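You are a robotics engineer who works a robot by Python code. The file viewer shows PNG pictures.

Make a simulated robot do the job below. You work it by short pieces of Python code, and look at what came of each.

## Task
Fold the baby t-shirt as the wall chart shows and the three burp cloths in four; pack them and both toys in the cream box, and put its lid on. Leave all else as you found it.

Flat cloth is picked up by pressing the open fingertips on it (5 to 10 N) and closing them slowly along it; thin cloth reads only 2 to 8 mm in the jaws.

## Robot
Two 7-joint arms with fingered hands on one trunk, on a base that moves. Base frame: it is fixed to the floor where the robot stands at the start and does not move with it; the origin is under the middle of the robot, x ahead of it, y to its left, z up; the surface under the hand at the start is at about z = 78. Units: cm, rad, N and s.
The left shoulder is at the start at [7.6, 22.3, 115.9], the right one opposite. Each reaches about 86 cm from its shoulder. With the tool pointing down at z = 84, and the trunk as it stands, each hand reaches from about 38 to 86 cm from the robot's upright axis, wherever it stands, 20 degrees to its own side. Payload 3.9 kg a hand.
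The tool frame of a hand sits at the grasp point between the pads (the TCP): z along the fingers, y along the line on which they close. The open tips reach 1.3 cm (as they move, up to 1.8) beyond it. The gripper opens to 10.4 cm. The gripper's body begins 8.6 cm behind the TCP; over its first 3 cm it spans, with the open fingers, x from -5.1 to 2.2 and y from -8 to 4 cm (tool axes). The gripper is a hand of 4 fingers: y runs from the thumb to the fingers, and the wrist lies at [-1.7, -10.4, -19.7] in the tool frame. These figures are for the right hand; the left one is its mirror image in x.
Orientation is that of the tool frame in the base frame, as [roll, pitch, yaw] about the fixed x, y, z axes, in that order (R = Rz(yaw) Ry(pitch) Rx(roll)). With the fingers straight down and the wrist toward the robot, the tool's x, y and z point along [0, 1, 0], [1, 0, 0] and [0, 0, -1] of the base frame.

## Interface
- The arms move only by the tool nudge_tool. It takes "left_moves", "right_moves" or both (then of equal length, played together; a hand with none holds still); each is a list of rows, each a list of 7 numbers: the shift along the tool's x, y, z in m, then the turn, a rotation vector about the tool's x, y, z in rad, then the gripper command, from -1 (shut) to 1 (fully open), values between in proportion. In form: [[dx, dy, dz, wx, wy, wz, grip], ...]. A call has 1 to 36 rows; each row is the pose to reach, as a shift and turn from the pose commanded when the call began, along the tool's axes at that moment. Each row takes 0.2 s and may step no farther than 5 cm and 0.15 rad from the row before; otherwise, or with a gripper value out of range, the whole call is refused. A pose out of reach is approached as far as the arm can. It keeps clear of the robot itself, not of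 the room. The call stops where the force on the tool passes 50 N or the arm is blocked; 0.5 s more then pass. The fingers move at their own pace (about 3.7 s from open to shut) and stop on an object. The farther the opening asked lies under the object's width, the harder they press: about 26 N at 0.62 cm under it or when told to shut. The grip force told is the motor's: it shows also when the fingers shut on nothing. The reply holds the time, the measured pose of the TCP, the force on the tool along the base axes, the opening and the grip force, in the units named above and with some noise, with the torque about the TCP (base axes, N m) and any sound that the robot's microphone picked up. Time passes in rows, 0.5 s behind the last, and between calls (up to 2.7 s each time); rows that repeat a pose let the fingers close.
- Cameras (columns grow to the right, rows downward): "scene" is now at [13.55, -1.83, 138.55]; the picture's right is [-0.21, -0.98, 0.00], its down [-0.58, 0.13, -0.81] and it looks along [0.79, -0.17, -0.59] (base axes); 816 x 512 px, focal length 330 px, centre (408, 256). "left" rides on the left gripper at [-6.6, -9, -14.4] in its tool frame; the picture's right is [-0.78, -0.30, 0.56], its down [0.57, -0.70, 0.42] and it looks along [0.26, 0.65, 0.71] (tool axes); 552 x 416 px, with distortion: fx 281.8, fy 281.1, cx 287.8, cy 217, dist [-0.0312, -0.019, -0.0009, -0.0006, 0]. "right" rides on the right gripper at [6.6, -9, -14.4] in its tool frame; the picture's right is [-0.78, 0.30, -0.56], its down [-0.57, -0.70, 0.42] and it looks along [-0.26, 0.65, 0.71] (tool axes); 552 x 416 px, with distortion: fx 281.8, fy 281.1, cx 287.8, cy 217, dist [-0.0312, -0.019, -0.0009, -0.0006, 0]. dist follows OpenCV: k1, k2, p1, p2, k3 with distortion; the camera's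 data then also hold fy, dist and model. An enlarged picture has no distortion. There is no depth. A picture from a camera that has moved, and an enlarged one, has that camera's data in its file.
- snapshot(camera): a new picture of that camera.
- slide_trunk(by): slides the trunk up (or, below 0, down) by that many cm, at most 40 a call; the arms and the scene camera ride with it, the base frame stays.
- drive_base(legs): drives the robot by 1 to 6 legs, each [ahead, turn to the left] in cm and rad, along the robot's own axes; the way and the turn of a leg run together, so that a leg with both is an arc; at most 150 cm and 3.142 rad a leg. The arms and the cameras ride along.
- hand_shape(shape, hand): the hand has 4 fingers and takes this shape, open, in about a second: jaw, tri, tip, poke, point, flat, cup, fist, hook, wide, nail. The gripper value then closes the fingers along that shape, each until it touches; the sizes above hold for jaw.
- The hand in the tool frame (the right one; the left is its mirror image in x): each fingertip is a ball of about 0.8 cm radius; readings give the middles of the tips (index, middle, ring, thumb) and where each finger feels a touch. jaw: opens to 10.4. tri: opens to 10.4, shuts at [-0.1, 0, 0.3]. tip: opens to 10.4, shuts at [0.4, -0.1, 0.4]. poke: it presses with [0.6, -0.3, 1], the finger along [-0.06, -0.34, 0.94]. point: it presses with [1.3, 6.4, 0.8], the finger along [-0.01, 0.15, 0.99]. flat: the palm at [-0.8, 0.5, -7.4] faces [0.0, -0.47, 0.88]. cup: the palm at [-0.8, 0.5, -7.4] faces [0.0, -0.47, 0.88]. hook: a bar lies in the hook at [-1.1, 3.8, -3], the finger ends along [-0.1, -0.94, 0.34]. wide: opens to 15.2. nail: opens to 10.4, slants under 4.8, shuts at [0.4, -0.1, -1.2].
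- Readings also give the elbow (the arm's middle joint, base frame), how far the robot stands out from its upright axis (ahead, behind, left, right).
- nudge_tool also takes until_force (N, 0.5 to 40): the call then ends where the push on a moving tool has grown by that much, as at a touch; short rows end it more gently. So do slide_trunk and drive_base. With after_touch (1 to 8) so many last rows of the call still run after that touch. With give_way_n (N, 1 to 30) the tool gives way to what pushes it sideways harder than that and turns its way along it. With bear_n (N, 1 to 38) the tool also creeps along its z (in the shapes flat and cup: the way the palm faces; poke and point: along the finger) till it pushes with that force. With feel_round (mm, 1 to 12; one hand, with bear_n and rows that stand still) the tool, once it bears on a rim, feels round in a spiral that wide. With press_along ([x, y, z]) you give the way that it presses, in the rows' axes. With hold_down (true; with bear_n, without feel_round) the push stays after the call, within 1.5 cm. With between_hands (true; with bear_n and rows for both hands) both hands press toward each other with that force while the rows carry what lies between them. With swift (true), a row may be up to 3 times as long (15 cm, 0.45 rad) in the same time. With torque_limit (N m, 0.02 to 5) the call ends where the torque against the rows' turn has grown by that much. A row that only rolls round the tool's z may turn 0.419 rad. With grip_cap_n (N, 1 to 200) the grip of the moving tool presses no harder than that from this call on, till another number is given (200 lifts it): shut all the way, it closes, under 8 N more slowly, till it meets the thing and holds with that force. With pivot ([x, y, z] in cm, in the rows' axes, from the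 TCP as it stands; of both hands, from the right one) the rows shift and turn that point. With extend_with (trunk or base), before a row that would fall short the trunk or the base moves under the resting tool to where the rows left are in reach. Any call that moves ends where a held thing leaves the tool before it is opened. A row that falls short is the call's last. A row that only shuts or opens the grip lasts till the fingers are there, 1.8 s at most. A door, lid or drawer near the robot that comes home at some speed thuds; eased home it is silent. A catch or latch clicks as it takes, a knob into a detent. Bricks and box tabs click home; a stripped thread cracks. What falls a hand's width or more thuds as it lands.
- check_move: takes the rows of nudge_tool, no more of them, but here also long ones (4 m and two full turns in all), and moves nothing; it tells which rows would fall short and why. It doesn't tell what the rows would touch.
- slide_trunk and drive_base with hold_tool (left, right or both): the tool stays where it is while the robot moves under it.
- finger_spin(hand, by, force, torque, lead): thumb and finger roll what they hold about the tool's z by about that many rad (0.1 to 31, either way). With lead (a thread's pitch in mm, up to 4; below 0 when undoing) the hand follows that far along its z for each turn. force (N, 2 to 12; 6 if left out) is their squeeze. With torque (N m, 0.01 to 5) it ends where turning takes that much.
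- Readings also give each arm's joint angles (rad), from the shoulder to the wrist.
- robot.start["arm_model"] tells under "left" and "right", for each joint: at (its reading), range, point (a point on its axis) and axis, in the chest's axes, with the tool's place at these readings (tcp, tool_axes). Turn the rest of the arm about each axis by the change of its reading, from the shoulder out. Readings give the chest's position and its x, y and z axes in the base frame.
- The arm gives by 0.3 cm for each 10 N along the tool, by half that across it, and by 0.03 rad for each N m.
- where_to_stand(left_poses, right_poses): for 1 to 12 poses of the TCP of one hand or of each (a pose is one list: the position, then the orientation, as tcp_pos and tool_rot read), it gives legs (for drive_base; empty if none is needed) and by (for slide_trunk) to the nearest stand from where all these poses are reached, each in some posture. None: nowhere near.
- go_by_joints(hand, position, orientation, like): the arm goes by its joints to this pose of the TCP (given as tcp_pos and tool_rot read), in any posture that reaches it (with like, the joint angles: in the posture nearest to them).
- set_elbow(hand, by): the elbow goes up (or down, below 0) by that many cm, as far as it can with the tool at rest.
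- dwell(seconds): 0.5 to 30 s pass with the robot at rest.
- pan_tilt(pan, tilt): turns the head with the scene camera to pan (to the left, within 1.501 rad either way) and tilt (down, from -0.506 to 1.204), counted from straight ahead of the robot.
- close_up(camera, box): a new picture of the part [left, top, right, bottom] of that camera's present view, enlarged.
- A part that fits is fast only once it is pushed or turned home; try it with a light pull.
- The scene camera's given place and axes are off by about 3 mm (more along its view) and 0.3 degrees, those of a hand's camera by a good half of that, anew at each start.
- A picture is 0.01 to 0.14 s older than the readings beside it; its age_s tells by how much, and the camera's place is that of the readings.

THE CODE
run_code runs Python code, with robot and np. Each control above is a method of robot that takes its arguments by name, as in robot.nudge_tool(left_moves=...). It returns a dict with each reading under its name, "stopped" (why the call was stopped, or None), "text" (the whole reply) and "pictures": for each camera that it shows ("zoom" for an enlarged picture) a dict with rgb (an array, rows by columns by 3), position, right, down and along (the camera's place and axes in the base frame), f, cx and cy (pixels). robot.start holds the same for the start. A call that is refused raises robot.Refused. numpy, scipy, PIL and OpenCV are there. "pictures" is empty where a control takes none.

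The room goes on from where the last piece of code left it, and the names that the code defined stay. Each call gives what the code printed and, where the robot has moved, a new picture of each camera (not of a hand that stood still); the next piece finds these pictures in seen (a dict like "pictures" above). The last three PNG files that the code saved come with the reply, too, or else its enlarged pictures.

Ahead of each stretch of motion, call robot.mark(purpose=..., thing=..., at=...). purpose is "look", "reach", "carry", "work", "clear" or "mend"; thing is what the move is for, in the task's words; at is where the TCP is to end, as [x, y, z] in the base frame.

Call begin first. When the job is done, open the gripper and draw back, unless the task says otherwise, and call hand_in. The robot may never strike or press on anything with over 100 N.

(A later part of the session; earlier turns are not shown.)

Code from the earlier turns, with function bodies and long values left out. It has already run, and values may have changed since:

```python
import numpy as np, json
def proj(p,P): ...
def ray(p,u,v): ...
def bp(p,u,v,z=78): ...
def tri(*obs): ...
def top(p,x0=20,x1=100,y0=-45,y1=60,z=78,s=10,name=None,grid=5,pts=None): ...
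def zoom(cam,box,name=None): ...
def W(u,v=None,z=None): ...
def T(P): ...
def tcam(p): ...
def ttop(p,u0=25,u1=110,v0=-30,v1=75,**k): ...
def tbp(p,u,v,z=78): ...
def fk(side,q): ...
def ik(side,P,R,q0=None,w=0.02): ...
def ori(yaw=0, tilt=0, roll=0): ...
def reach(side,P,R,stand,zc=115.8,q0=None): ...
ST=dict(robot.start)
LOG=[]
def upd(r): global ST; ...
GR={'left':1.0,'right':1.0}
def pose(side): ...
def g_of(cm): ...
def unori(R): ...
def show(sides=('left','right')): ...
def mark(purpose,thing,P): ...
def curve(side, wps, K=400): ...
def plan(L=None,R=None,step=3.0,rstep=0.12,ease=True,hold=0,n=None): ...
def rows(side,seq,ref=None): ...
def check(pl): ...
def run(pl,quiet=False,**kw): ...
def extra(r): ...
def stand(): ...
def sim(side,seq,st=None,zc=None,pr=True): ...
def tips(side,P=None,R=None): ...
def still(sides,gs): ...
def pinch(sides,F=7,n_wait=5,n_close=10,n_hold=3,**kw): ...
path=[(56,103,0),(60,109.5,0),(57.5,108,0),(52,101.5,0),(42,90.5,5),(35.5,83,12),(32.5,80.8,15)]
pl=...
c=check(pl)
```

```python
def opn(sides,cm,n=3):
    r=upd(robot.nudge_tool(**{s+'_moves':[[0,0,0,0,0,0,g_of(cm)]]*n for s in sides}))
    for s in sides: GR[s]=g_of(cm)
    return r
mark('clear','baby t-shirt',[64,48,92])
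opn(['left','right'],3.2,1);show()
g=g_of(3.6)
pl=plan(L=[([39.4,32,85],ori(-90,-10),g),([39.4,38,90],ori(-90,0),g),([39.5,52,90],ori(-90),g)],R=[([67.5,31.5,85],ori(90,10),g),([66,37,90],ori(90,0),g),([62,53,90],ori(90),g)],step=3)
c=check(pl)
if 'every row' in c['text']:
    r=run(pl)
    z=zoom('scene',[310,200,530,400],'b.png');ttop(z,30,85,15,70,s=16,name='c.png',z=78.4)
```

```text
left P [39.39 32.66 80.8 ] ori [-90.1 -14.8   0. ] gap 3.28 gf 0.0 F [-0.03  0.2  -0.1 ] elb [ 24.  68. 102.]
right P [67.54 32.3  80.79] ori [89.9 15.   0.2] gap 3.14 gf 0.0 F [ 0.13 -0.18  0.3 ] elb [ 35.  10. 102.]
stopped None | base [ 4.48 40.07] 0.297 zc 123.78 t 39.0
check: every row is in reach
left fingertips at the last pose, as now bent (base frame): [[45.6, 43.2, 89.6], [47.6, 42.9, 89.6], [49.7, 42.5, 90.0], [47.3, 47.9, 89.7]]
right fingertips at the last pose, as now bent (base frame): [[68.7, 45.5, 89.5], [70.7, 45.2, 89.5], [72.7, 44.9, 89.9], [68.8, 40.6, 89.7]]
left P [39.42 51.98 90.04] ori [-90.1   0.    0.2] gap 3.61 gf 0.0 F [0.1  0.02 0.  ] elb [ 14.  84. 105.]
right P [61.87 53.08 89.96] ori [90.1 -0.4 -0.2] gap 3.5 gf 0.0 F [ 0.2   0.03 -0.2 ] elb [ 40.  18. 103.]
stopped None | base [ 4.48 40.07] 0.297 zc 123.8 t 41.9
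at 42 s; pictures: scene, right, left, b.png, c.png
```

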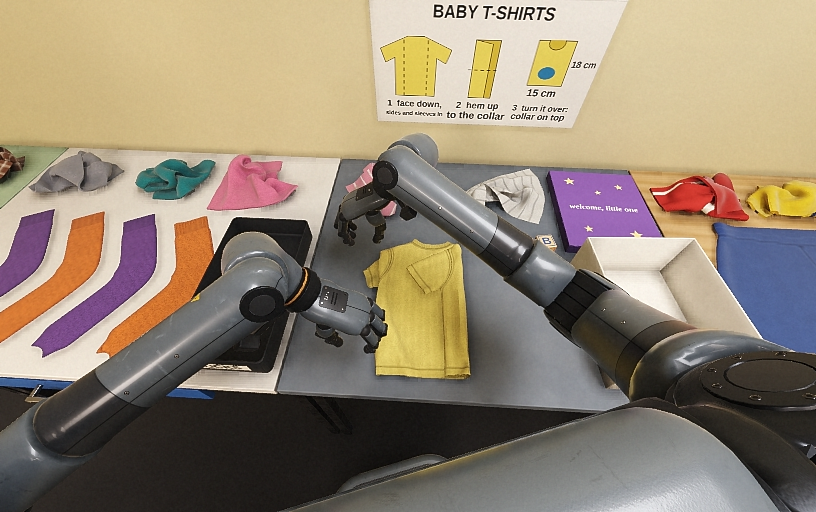

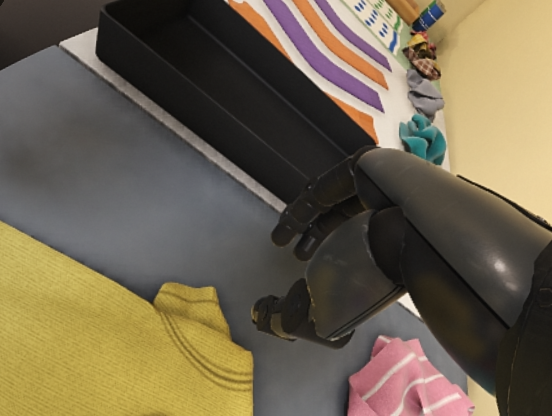

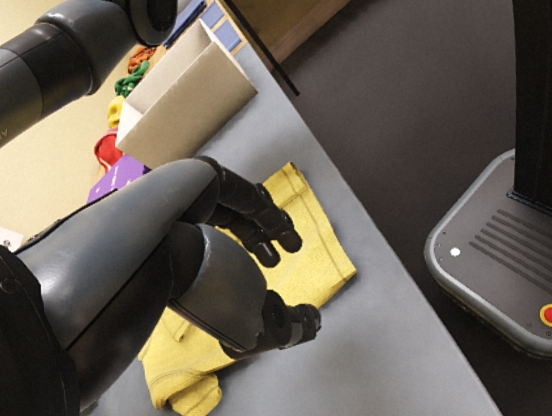

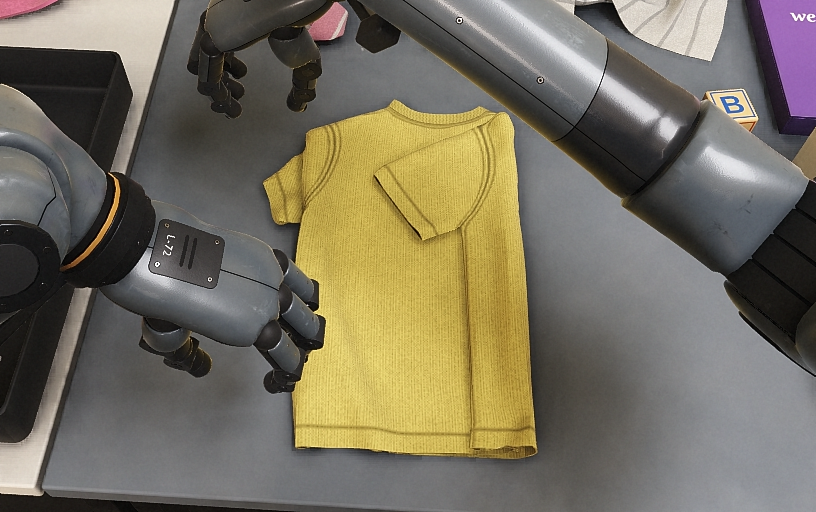

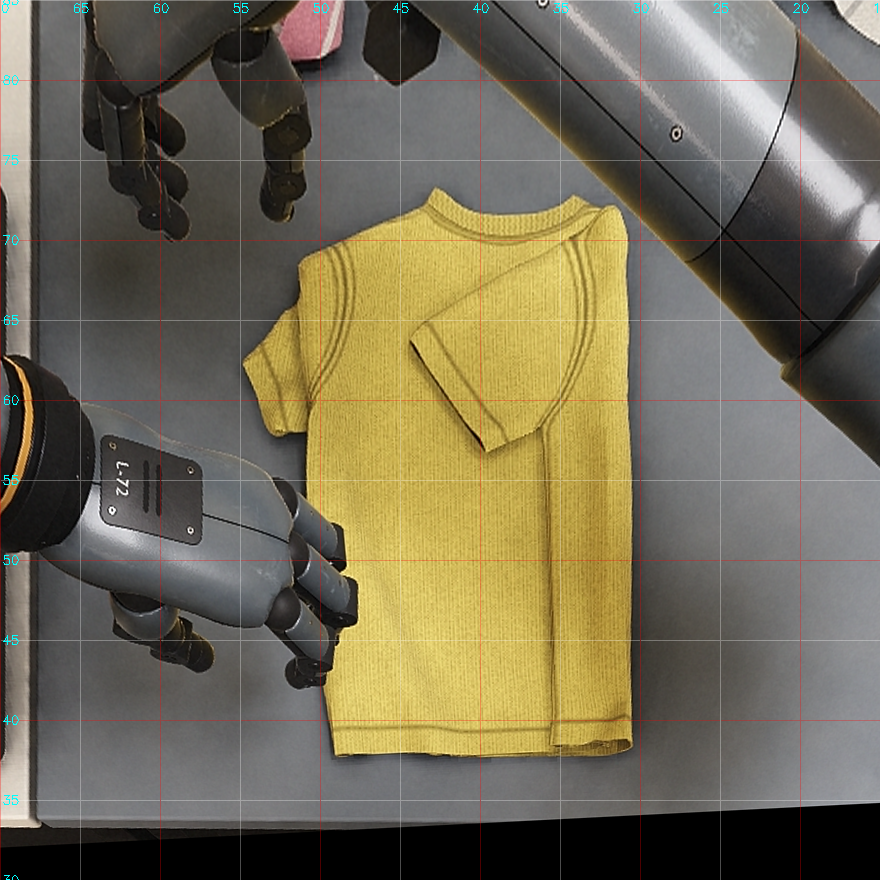

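```python
zoom('left',[270,150,380,300],'a.png');zoom('scene',[365,335,445,390],'b.png');zoom('left',[120,330,250,416],'c.png')
```

```text
at 42 s; pictures: a.png, b.png, c.png
```

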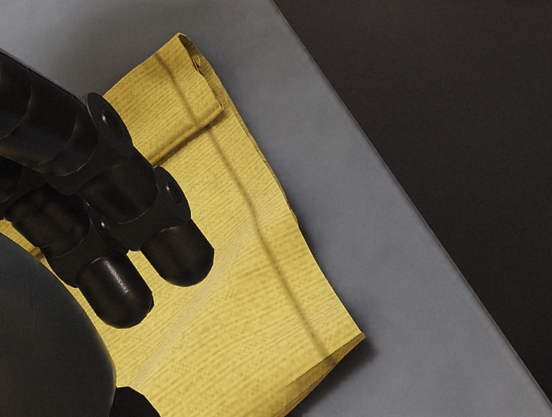

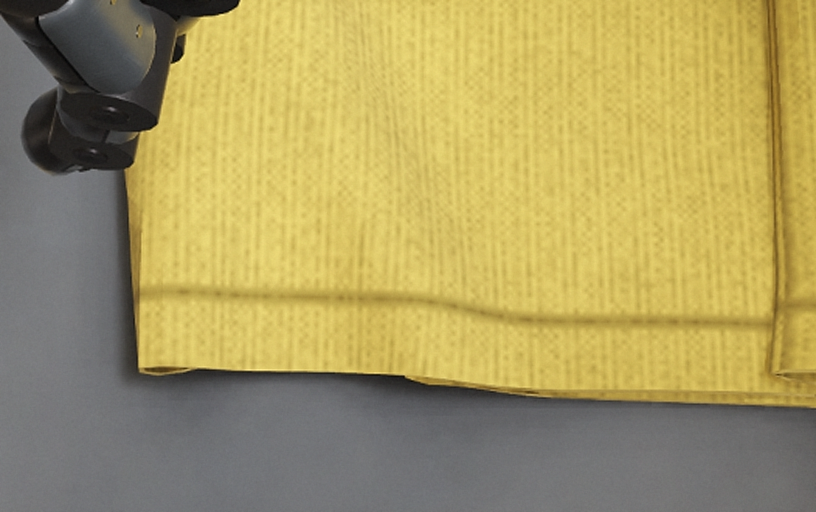

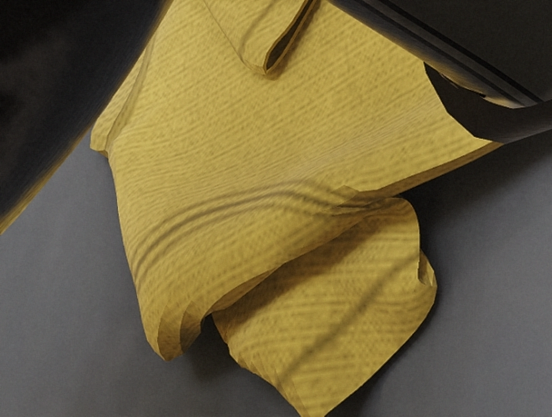

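```python
z=zoom('right',[90,230,310,400]);ttop(z,52,76,42,64,s=36,name='a.png',z=78.5,grid=2)
z=zoom('left',[120,140,400,416]);ttop(z,34,72,28,60,s=22,name='b.png',z=78.6,grid=2)
```

```text
at 42 s; pictures: a.png, b.png
```

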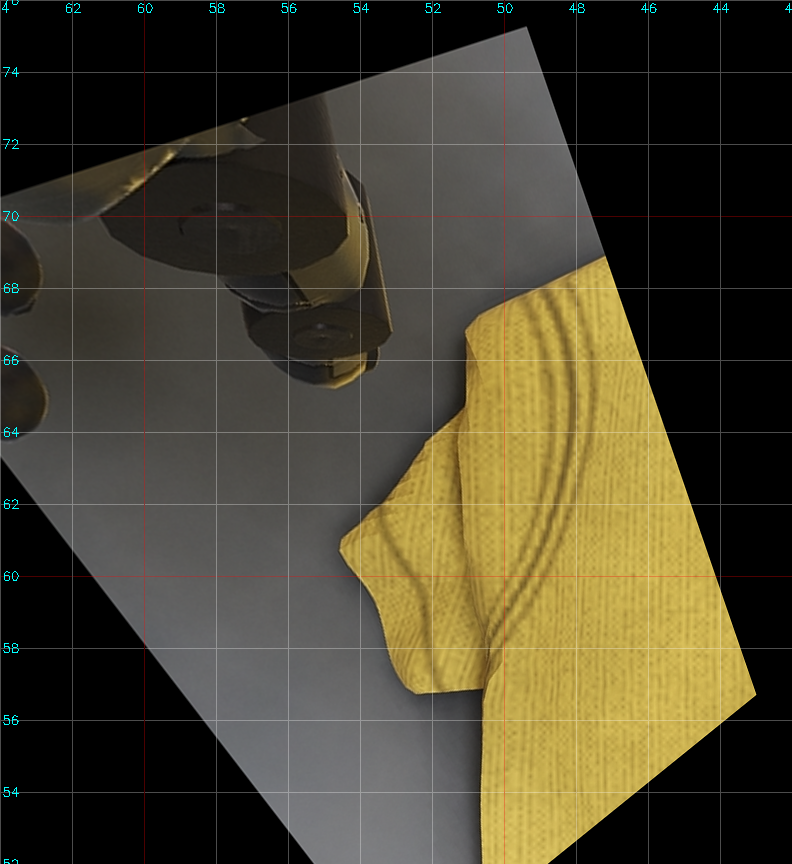

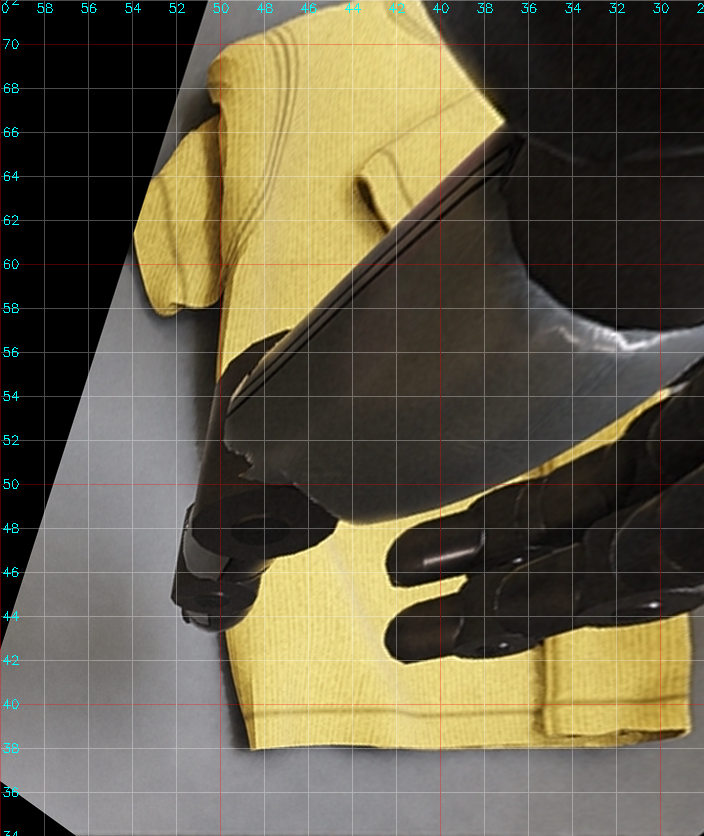

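```python
mark('mend','baby t-shirt sleeve',[62.5,59.6,79.5])
run(plan(R=[([61.0,55.2,83],ori(90),None),([61.0,54.6,79.8],ori(90),None)],step=2.5))
P,R_=pose('right')
seq=[(P,R_,GR['right'])]*4+[(P+np.array([1.5,5.0,0])*k/8,R_,GR['right']) for k in range(1,9)]
r=run({'right':seq},bear_n=3)
P,R_=pose('right')
run(plan(R=[([P[0],P[1],81.5],ori(90),g_of(4))],step=1.5,ease=False))
z=zoom('right',[120,120,380,400],'b.png');ttop(z,50,76,42,66,s=34,name='a.png',z=78.4,grid=2,pts=tips('right'))
z=zoom('scene',[310,200,530,400]);ttop(z,30,85,15,70,s=16,name='c.png',z=78.4)
```

```text
right P [61.04 54.62 79.7 ] ori [90.2  0.2 -0.1] gap 3.5 gf 0.0 F [ 0.07  0.21 -0.2 ] elb [ 38.  20. 102.]
stopped None | base [ 4.48 40.07] 0.297 zc 123.8 t 43.7
right P [62.47 59.65 79.36] ori [90.2  0.  -0. ] gap 3.64 gf 0.2 F [ 0.04 -0.9   2.  ] elb [ 39.  25. 103.]
stopped None | base [ 4.48 40.07] 0.297 zc 123.8 t 46.5
right P [62.57 59.55 81.42] ori [89.7 -0.  -0.1] gap 3.84 gf 0.1 F [ 0.2   0.03 -0.4 ] elb [ 39.  24. 103.]
stopped None | base [ 4.48 40.07] 0.297 zc 123.8 t 47.6
at 48 s; pictures: scene, right, b.png, a.png, c.png
```

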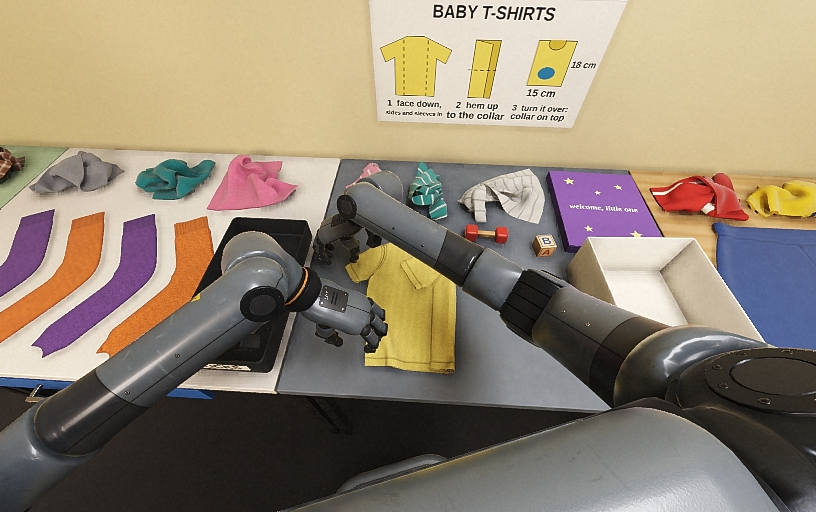

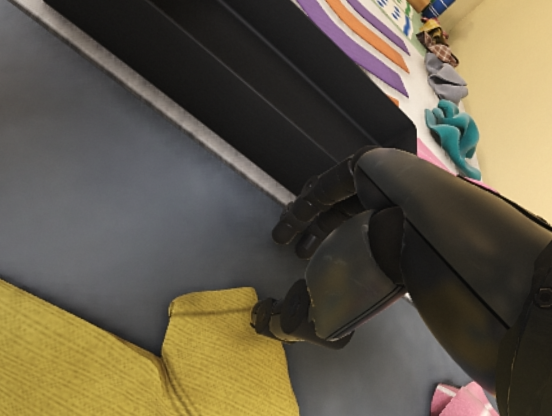

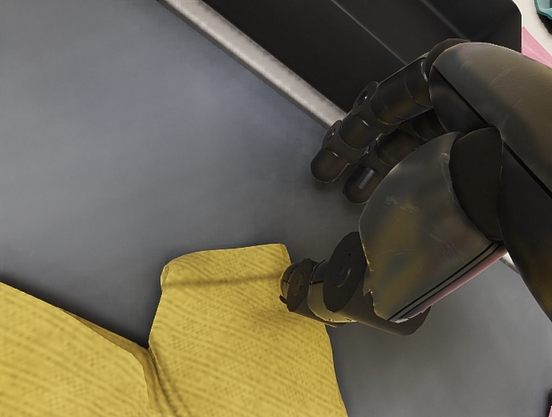

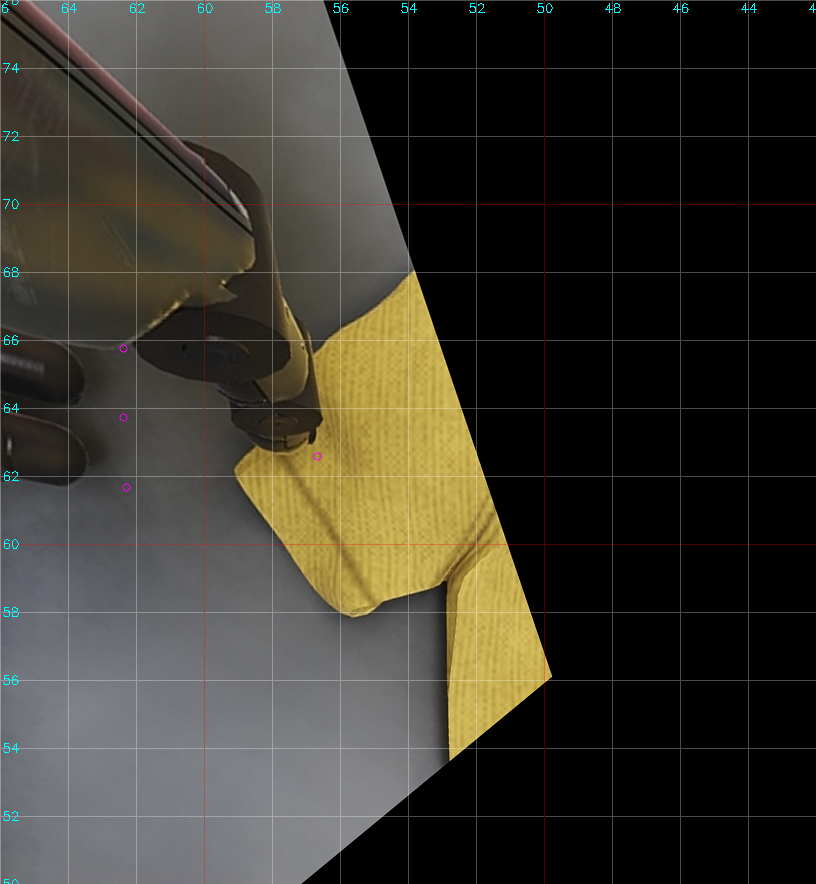

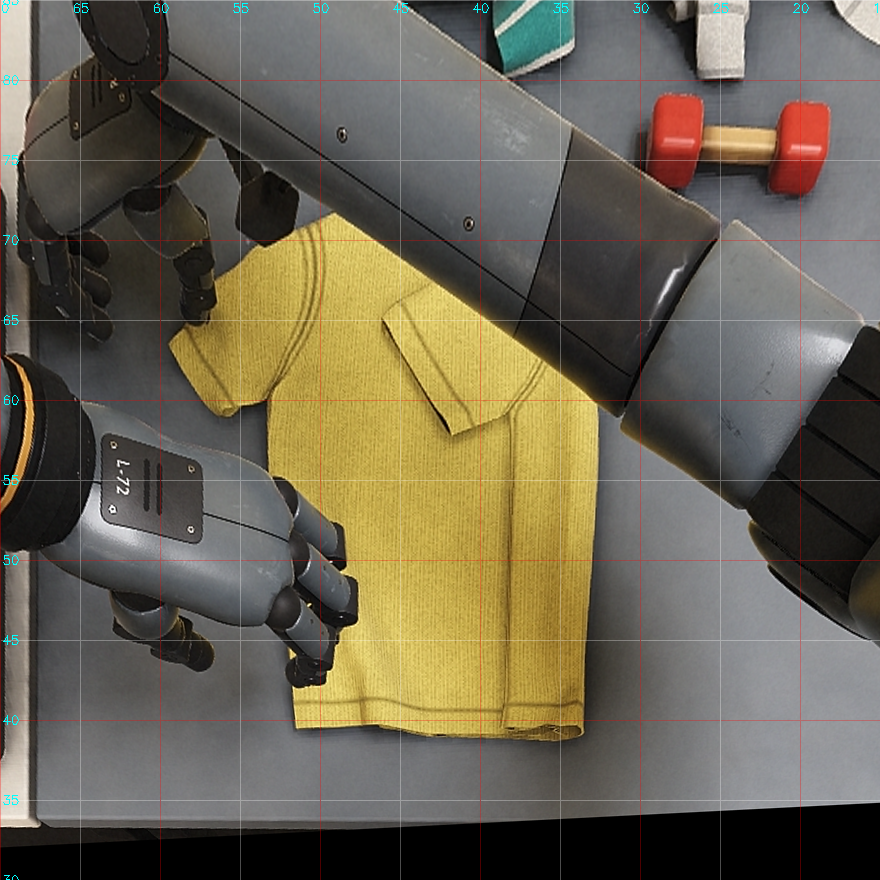

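```python
mark('reach','baby t-shirt sleeve',[62.2,57.3,79.4])
run(plan(R=[([62.2,57.3,80.8],ori(90),g_of(3.5)),([62.2,57.3,79.6],ori(90),g_of(3.5))],step=1.2,ease=False))
mark('work','baby t-shirt sleeve',[62.2,57.3,79.4])
r=pinch(['right'],6,n_wait=3,n_close=8,n_hold=2)
zoom('right',[200,200,360,350],'a.png')
if ST['right_finger_gap']>0.15:
    mark('work','baby t-shirt sleeve',[63,50,91])
    run(plan(R=[([62.4,57.3,82],ori(90),None),([62.8,55,87],ori(90),None),([63.2,50,91.3],ori(90),None)],step=2))
    zoom('scene',[310,200,530,400],'b.png');zoom('left',[120,140,400,416],'c.png')
```

```text
right P [62.11 57.31 79.72] ori [90.   0.2  0.2] gap 3.39 gf 0.0 F [0.18 0.13 0.5 ] elb [ 39.  22. 103.]
stopped None | base [ 4.48 40.07] 0.297 zc 123.8 t 48.6
right P [62.11 57.41 79.34] ori [90.   0.2  0.1] gap 0.45 gf 25.7 F [-0.79 -1.44  6.8 ] elb [ 39.  23. 103.]
stopped None | base [ 4.48 40.07] 0.297 zc 123.78 t 52.5
{'left_mean force': [-0.02, 0.09, 0.02], 'right_mean force': [-0.34, -0.44, 4.96], "right joints allow a turn about the tool's z of": [0.698, -0.698]}
right P [63.21 49.93 90.96] ori [89.9  0.2  0.1] gap 0.36 gf 26.5 F [ 0.   0.  -0.3] elb [ 40.  16. 104.]
stopped None | base [ 4.48 40.07] 0.297 zc 123.8 t 54.8
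at 55 s; pictures: scene, right, a.png, b.png, c.png
```

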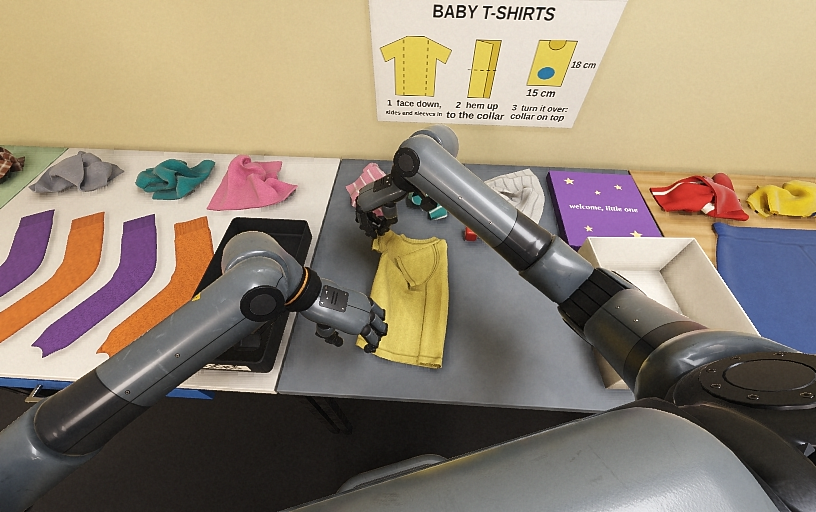

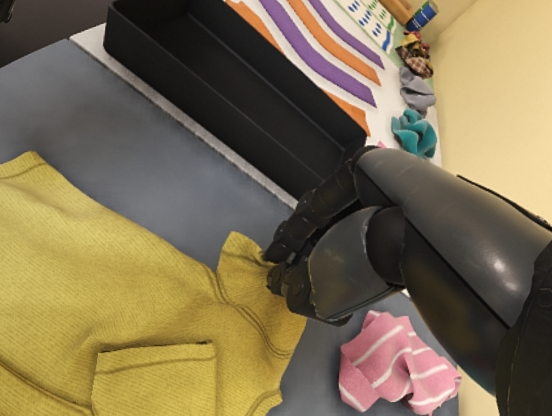

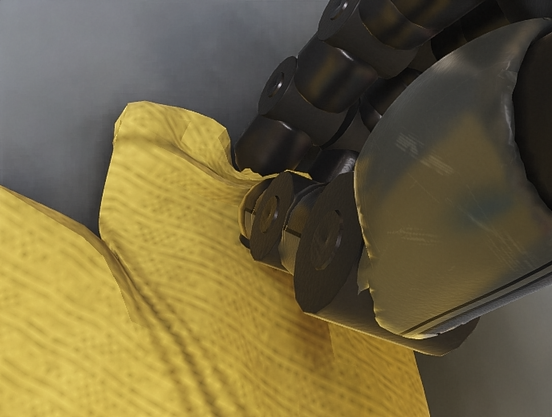

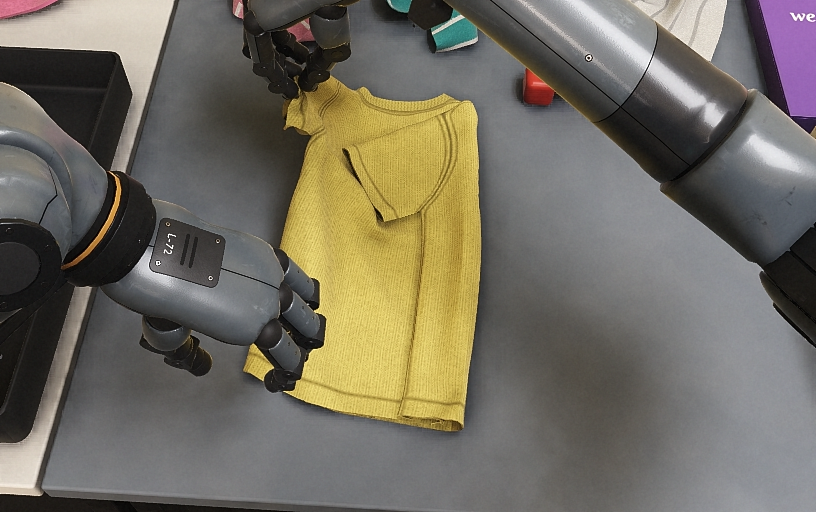

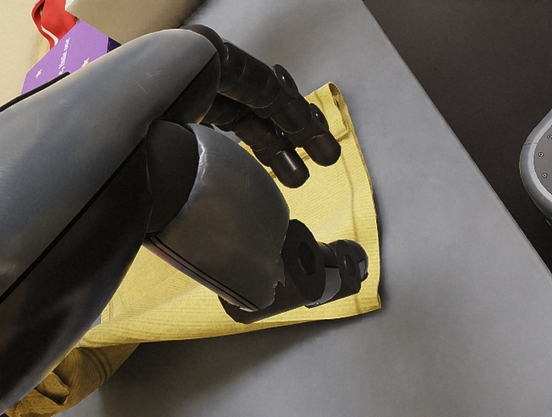

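```python
zs=zoom('scene',[345,215,475,385],'a.png')
zl=zoom('left',[250,230,370,330],'b.png')
zr=zoom('right',[0,120,200,270],'c.png')
def ttri(*obs): return tri(*[(tcam(p),u,v) for p,u,v in obs])
print(zs['rgb'].shape,zl['rgb'].shape,zr['rgb'].shape)
```

```text
(512, 816, 3) (417, 552, 3) (417, 552, 3)
at 55 s; pictures: a.png, b.png, c.png
```

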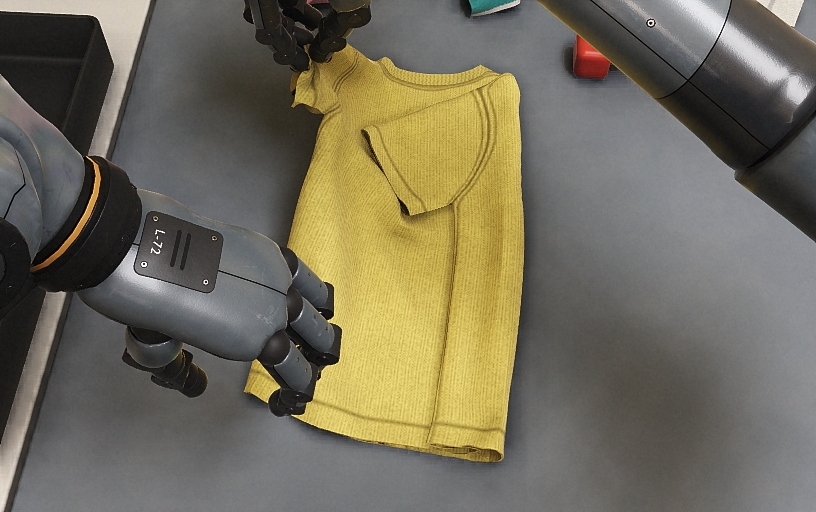

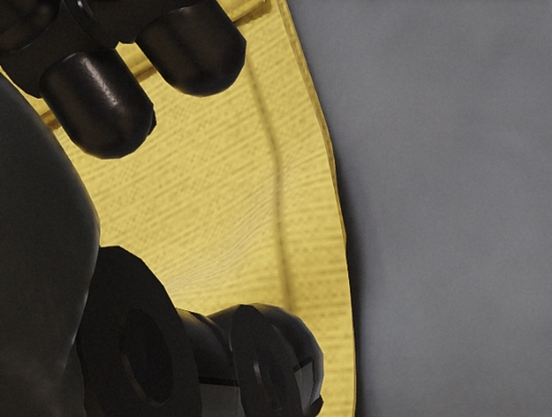

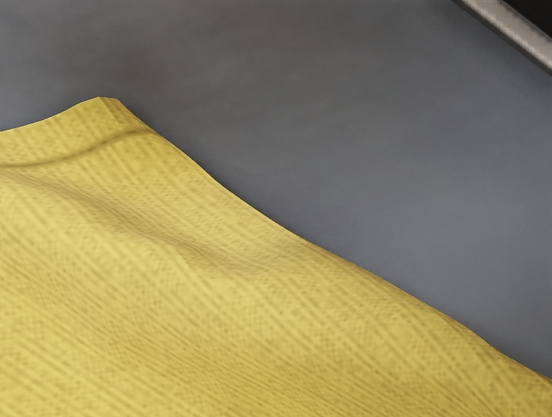

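```python
zl=zoom('left',[120,140,400,416])
print(ttri((zs,244,391),(zl,380,309)),ttri((zs,244,391),(zr,100,97)),ttri((zl,380,309),(zr,100,97)))
print(tbp(zs,244,391,78.4),tbp(zl,380,309,78.4),tbp(zr,100,97,78.4))
ttop(zs,30,85,15,70,s=16,name='a.png',z=78.4);ttop(zl,34,72,28,62,s=22,name='b.png',z=78.4,grid=2)
zoom('left',[60,320,380,416],'c.png')
```

```text
(array([43.65, 53.88, 78.86]), array([0.12, 0.12])) (array([42.92, 53.29, 79.99]), array([0.38, 0.38])) (array([43.05, 53.58, 79.63]), array([0.65, 0.65]))
[43.7  53.96 78.4 ] [43.98 53.75 78.4 ] [42.   53.63 78.4 ]
at 55 s; pictures: a.png, b.png, c.png
```

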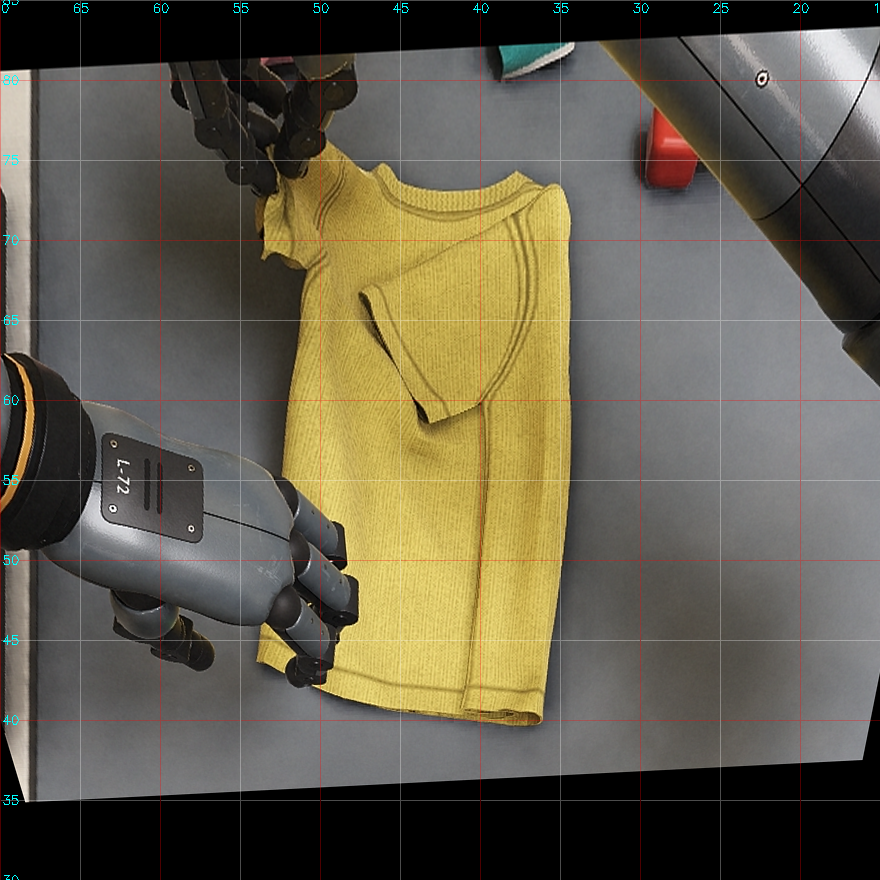

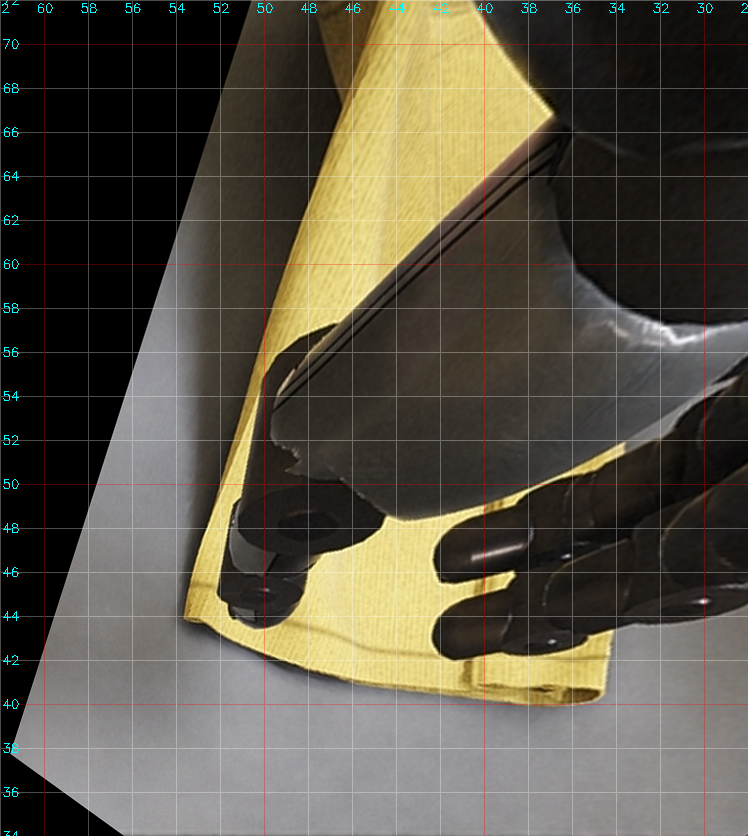

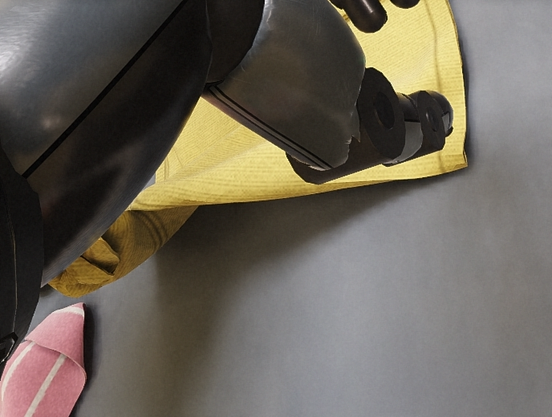

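```python
mark('reach','baby t-shirt hem corner',[46.2,52.6,79.4])
run(plan(L=[([45.5,52.6,84],ori(-90),g_of(3.6)),([46.2,52.7,79.6],ori(-90),g_of(3.6))],step=2.2))
mark('work','baby t-shirt hem corner',[46.2,52.6,79.4])
r=pinch(['left'],6,n_wait=3,n_close=8,n_hold=2)
zoom('left',[220,200,380,340],'a.png');zoom('scene',[330,215,475,385],'b.png')
```

```text
left P [46.15 52.71 79.57] ori [-90.1   0.   -0.3] gap 3.61 gf 0.0 F [-0.26  0.37  1.4 ] elb [ 17.  80. 103.]
stopped None | base [ 4.48 40.07] 0.297 zc 123.8 t 56.9
left P [46.16 52.71 79.44] ori [-90.1   0.2  -0.2] gap 0.64 gf 26.5 F [-0.46 -0.27  5.5 ] elb [ 17.  80. 103.]
stopped None | base [ 4.48 40.07] 0.297 zc 123.8 t 61.0
{'left_mean force': [-0.38, -0.52, 5.38], 'right_mean force': [0.09, -0.03, -0.44], "left joints allow a turn about the tool's z of": [1.222, -2.269]}
at 61 s; pictures: scene, left, a.png, b.png
```

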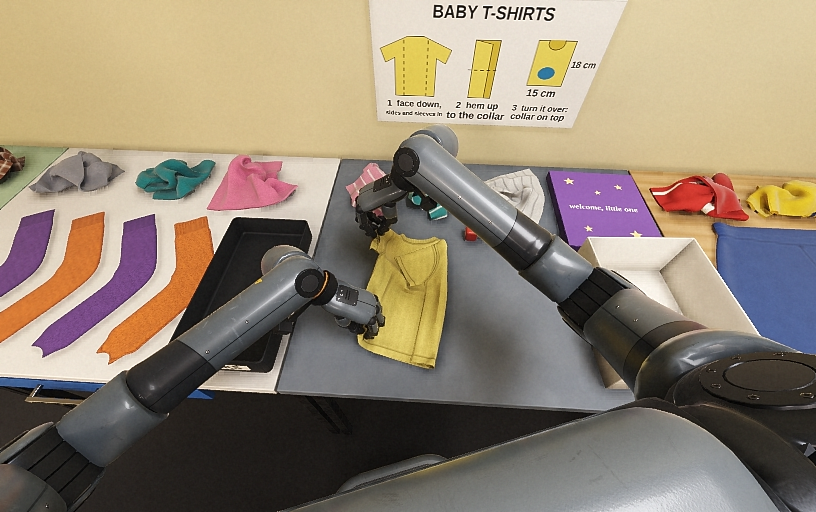

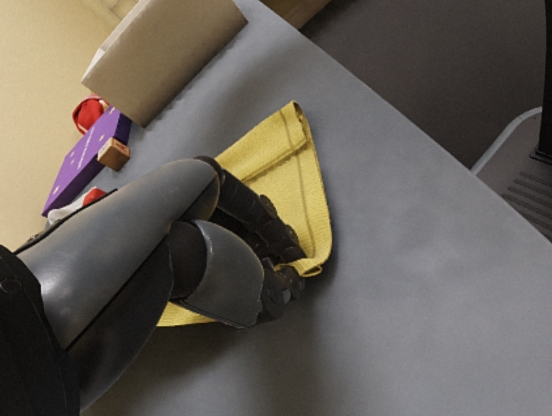

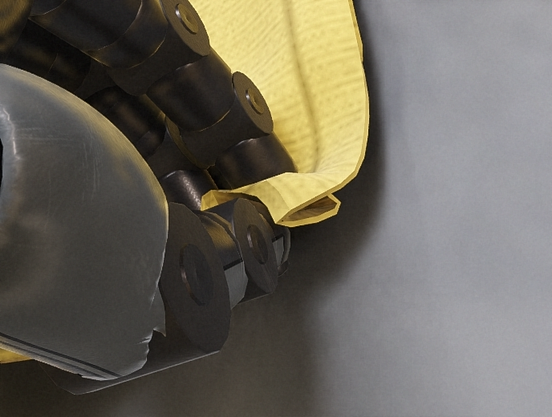

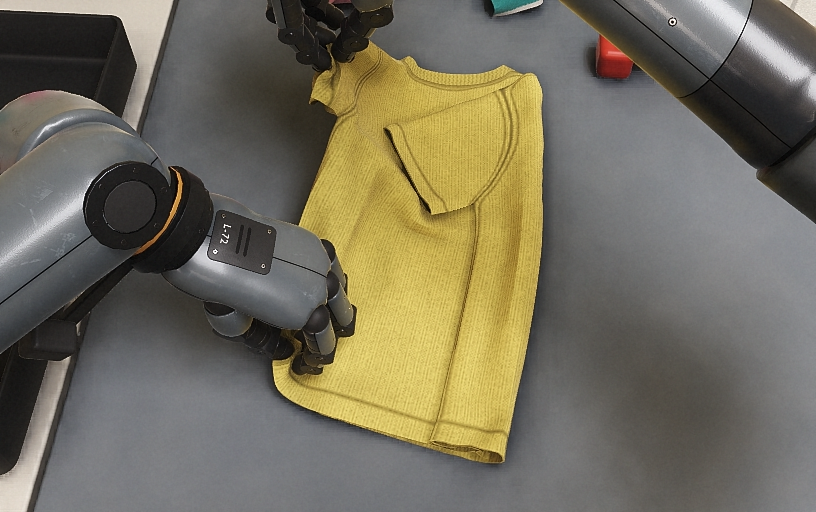

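```python
mark('work','baby t-shirt',[63.8,39,81.3])
pl=plan(L=[([44.5,52.8,82.5],ori(-90,-5),None),([43.3,50.5,83],ori(-92,-15),None),([43.2,48,81],ori(-95,-25),None)],
        R=[([63.4,48,90.5],ori(90,0),None),([63.7,43,87],ori(88,10),None),([63.8,39,81.5],ori(85,20),None)],step=1.5)
c=check(pl)
if 'every row' in c['text']:
    r=run(pl)
    z=zoom('scene',[330,215,500,385],'b.png');ttop(z,30,85,15,70,s=16,name='c.png',z=78.8)
```

```text
check: every row is in reach
left fingertips at the last pose, as now bent (base frame): [[48.9, 40.2, 79.9], [50.8, 39.8, 79.9], [52.7, 39.5, 80.3], [50.0, 41.1, 80.8]]
right fingertips at the last pose, as now bent (base frame): [[68.5, 30.0, 81.5], [70.3, 29.3, 81.5], [72.0, 28.5, 81.6], [68.8, 28.4, 81.3]]
left P [43.2  48.   80.71] ori [-94.7 -25.4   0. ] gap 0.5 gf 26.2 F [ 0.55 -0.32  0.2 ] elb [ 23.  76. 104.]
right P [63.82 38.88 81.51] ori [85.  19.8 -0.2] gap 0.34 gf 26.3 F [-0.67  0.4   0.4 ] elb [ 31.  10. 100.]
stopped None | base [ 4.48 40.07] 0.297 zc 123.8 t 64.1
at 64 s; pictures: scene, right, left, b.png, c.png
```

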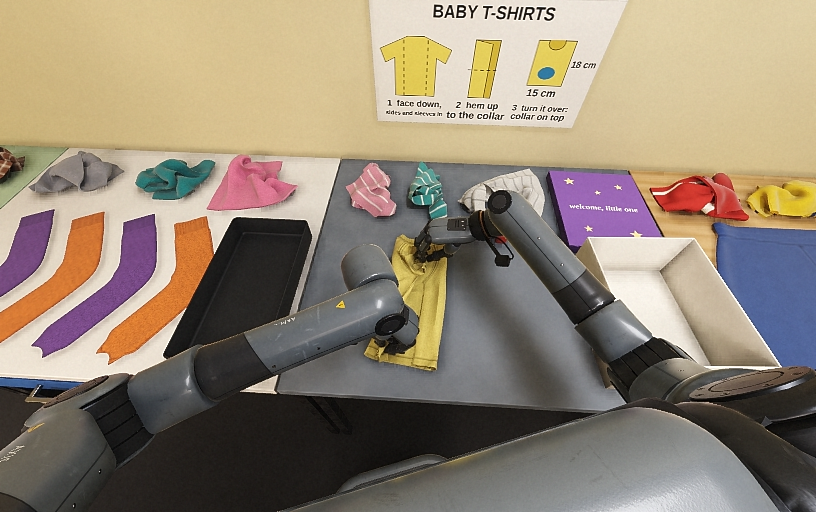

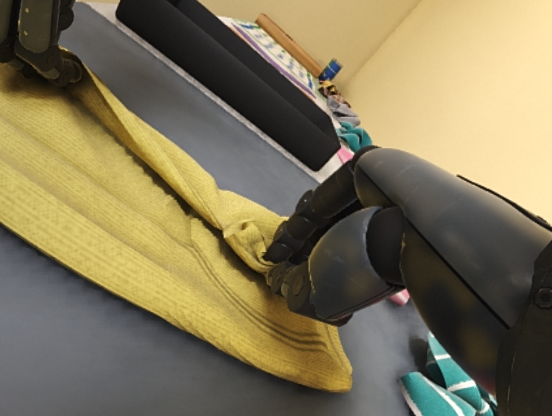

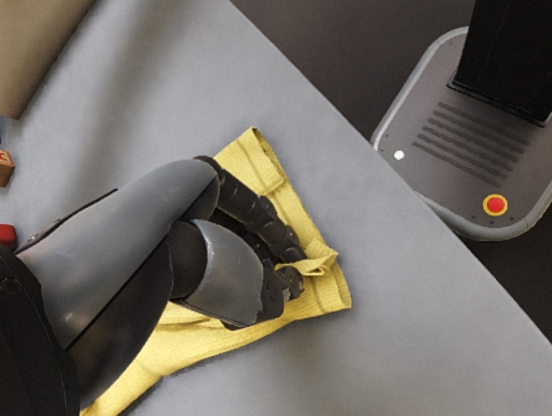

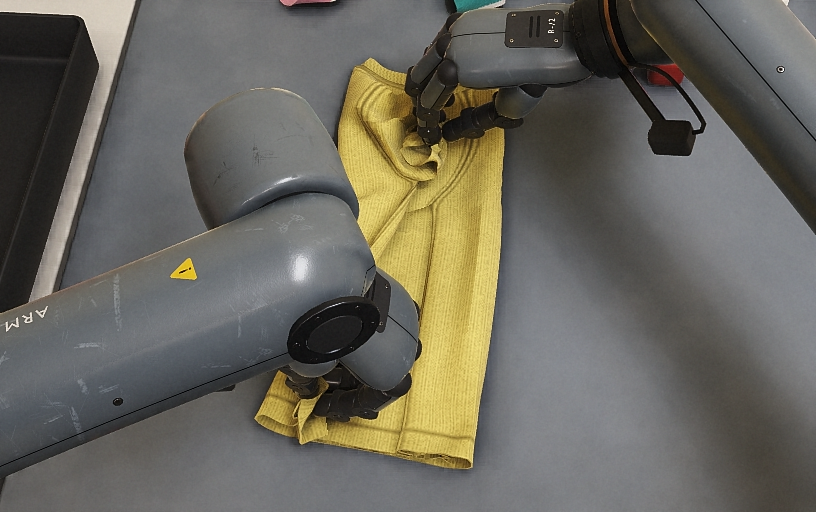

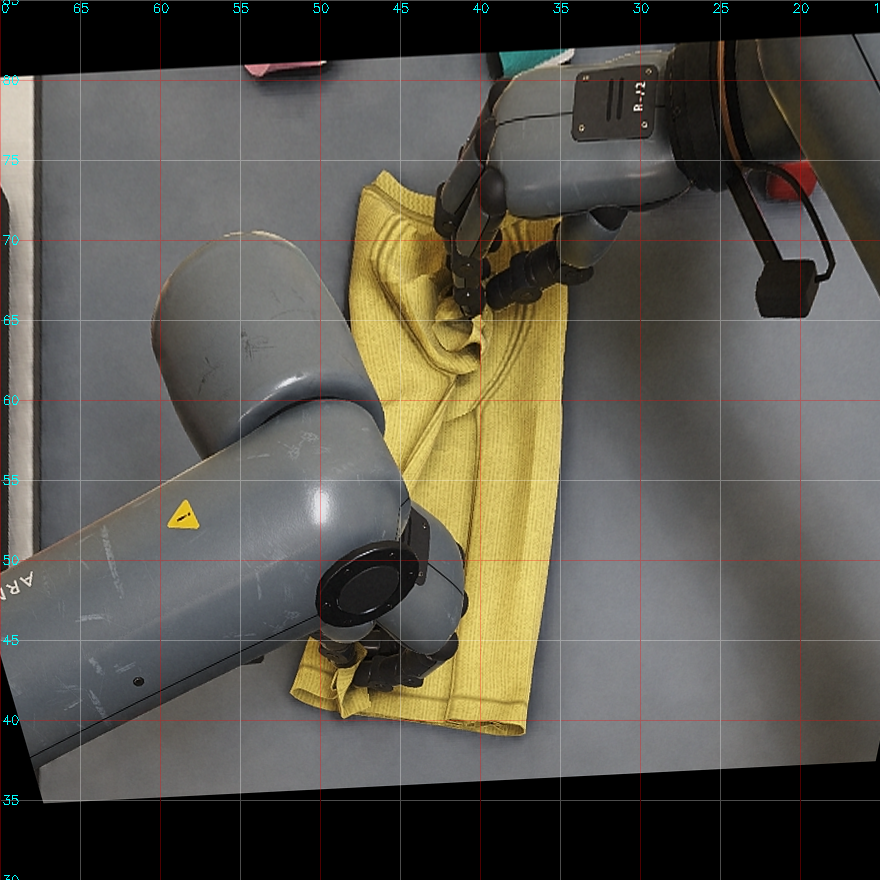

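```python
zoom('right',[150,150,350,330],'a.png');zoom('scene',[385,230,455,290],'b.png');zoom('left',[90,220,380,416],'c.png')
```

```text
at 64 s; pictures: a.png, b.png, c.png
```

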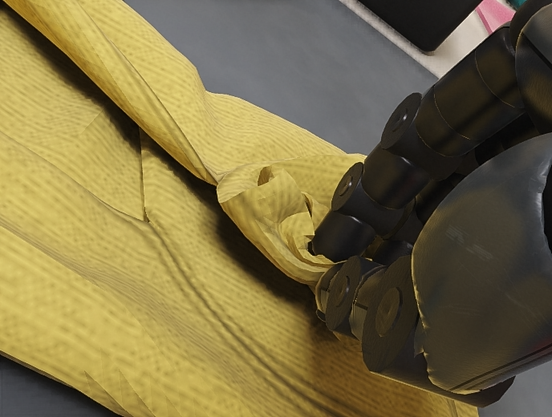

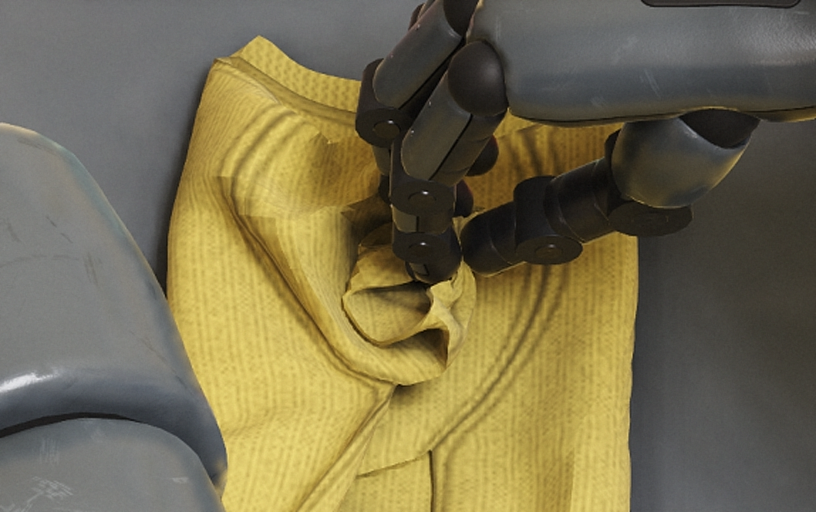

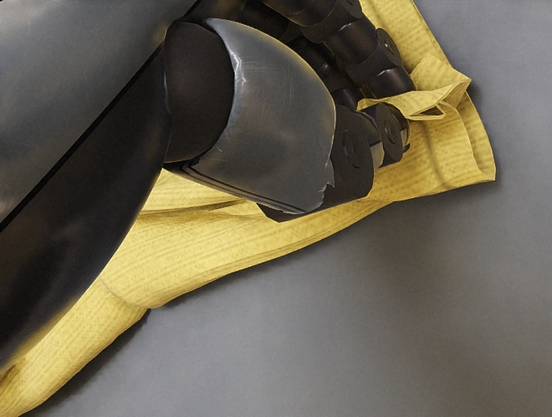

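```python
mark('work','baby t-shirt',[63,40.5,81.2])
run(plan(L=[([43.4,48.0,80.7],None,None)],R=[([63.0,40.6,81.2],ori(85,30),None)],step=0.8,rstep=0.06,ease=False))
z=zoom('scene',[330,215,500,385]);ttop(z,30,85,15,70,s=16,name='a.png',z=78.8)
mark('clear','baby t-shirt',[60,28,92])
opn(['left','right'],2.6,1)
g=g_of(3.0)
pl=plan(L=[([43.4,46.5,82],ori(-95,-25),g),([43.0,45.5,85],ori(-92,-15),g),([41,50,92],ori(-75,0),g)],
        R=[([63,38.3,81.5],ori(85,30),g),([63,35,83.5],ori(85,25),g),([58,29,92],ori(75,5),g)],step=2)
c=check(pl)
if 'every row' in c['text']:
    r=run(pl)
    z=zoom('scene',[330,215,500,385],'b.png');ttop(z,30,85,15,70,s=16,name='c.png',z=78.8)
```

```text
left P [43.38 48.04 80.65] ori [-94.7 -25.3   0. ] gap 0.5 gf 26.0 F [-0.1  -0.02  0.2 ] elb [ 23.  76. 104.]
right P [63.05 40.67 81.24] ori [84.8 30.2  0.1] gap 0.34 gf 26.1 F [ 0.02 -0.1   0.2 ] elb [30. 11. 99.]
stopped None | base [ 4.48 40.07] 0.297 zc 123.8 t 65.1
check: every row is in reach
left fingertips at the last pose, as now bent (base frame): [[47.4, 41.0, 91.6], [49.4, 41.2, 91.6], [51.4, 41.4, 92.0], [47.9, 45.4, 91.7]]
right fingertips at the last pose, as now bent (base frame): [[61.7, 22.1, 91.8], [63.5, 21.3, 91.8], [65.4, 20.5, 92.1], [60.8, 17.9, 91.5]]
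left P [40.99 50.01 92.04] ori [-75.2  -0.   -0.2] gap 2.83 gf 0.1 F [-0.08 -0.11  0.  ] elb [ 14.  82. 103.]
right P [57.99 28.99 91.95] ori [75.3  5.   0.1] gap 2.97 gf 0.0 F [ 0.3   0.05 -0.1 ] elb [ 26.   0. 104.]
stopped None | base [ 4.48 40.07] 0.297 zc 123.8 t 69.0
at 69 s; pictures: scene, right, left, a.png, b.png, c.png
```

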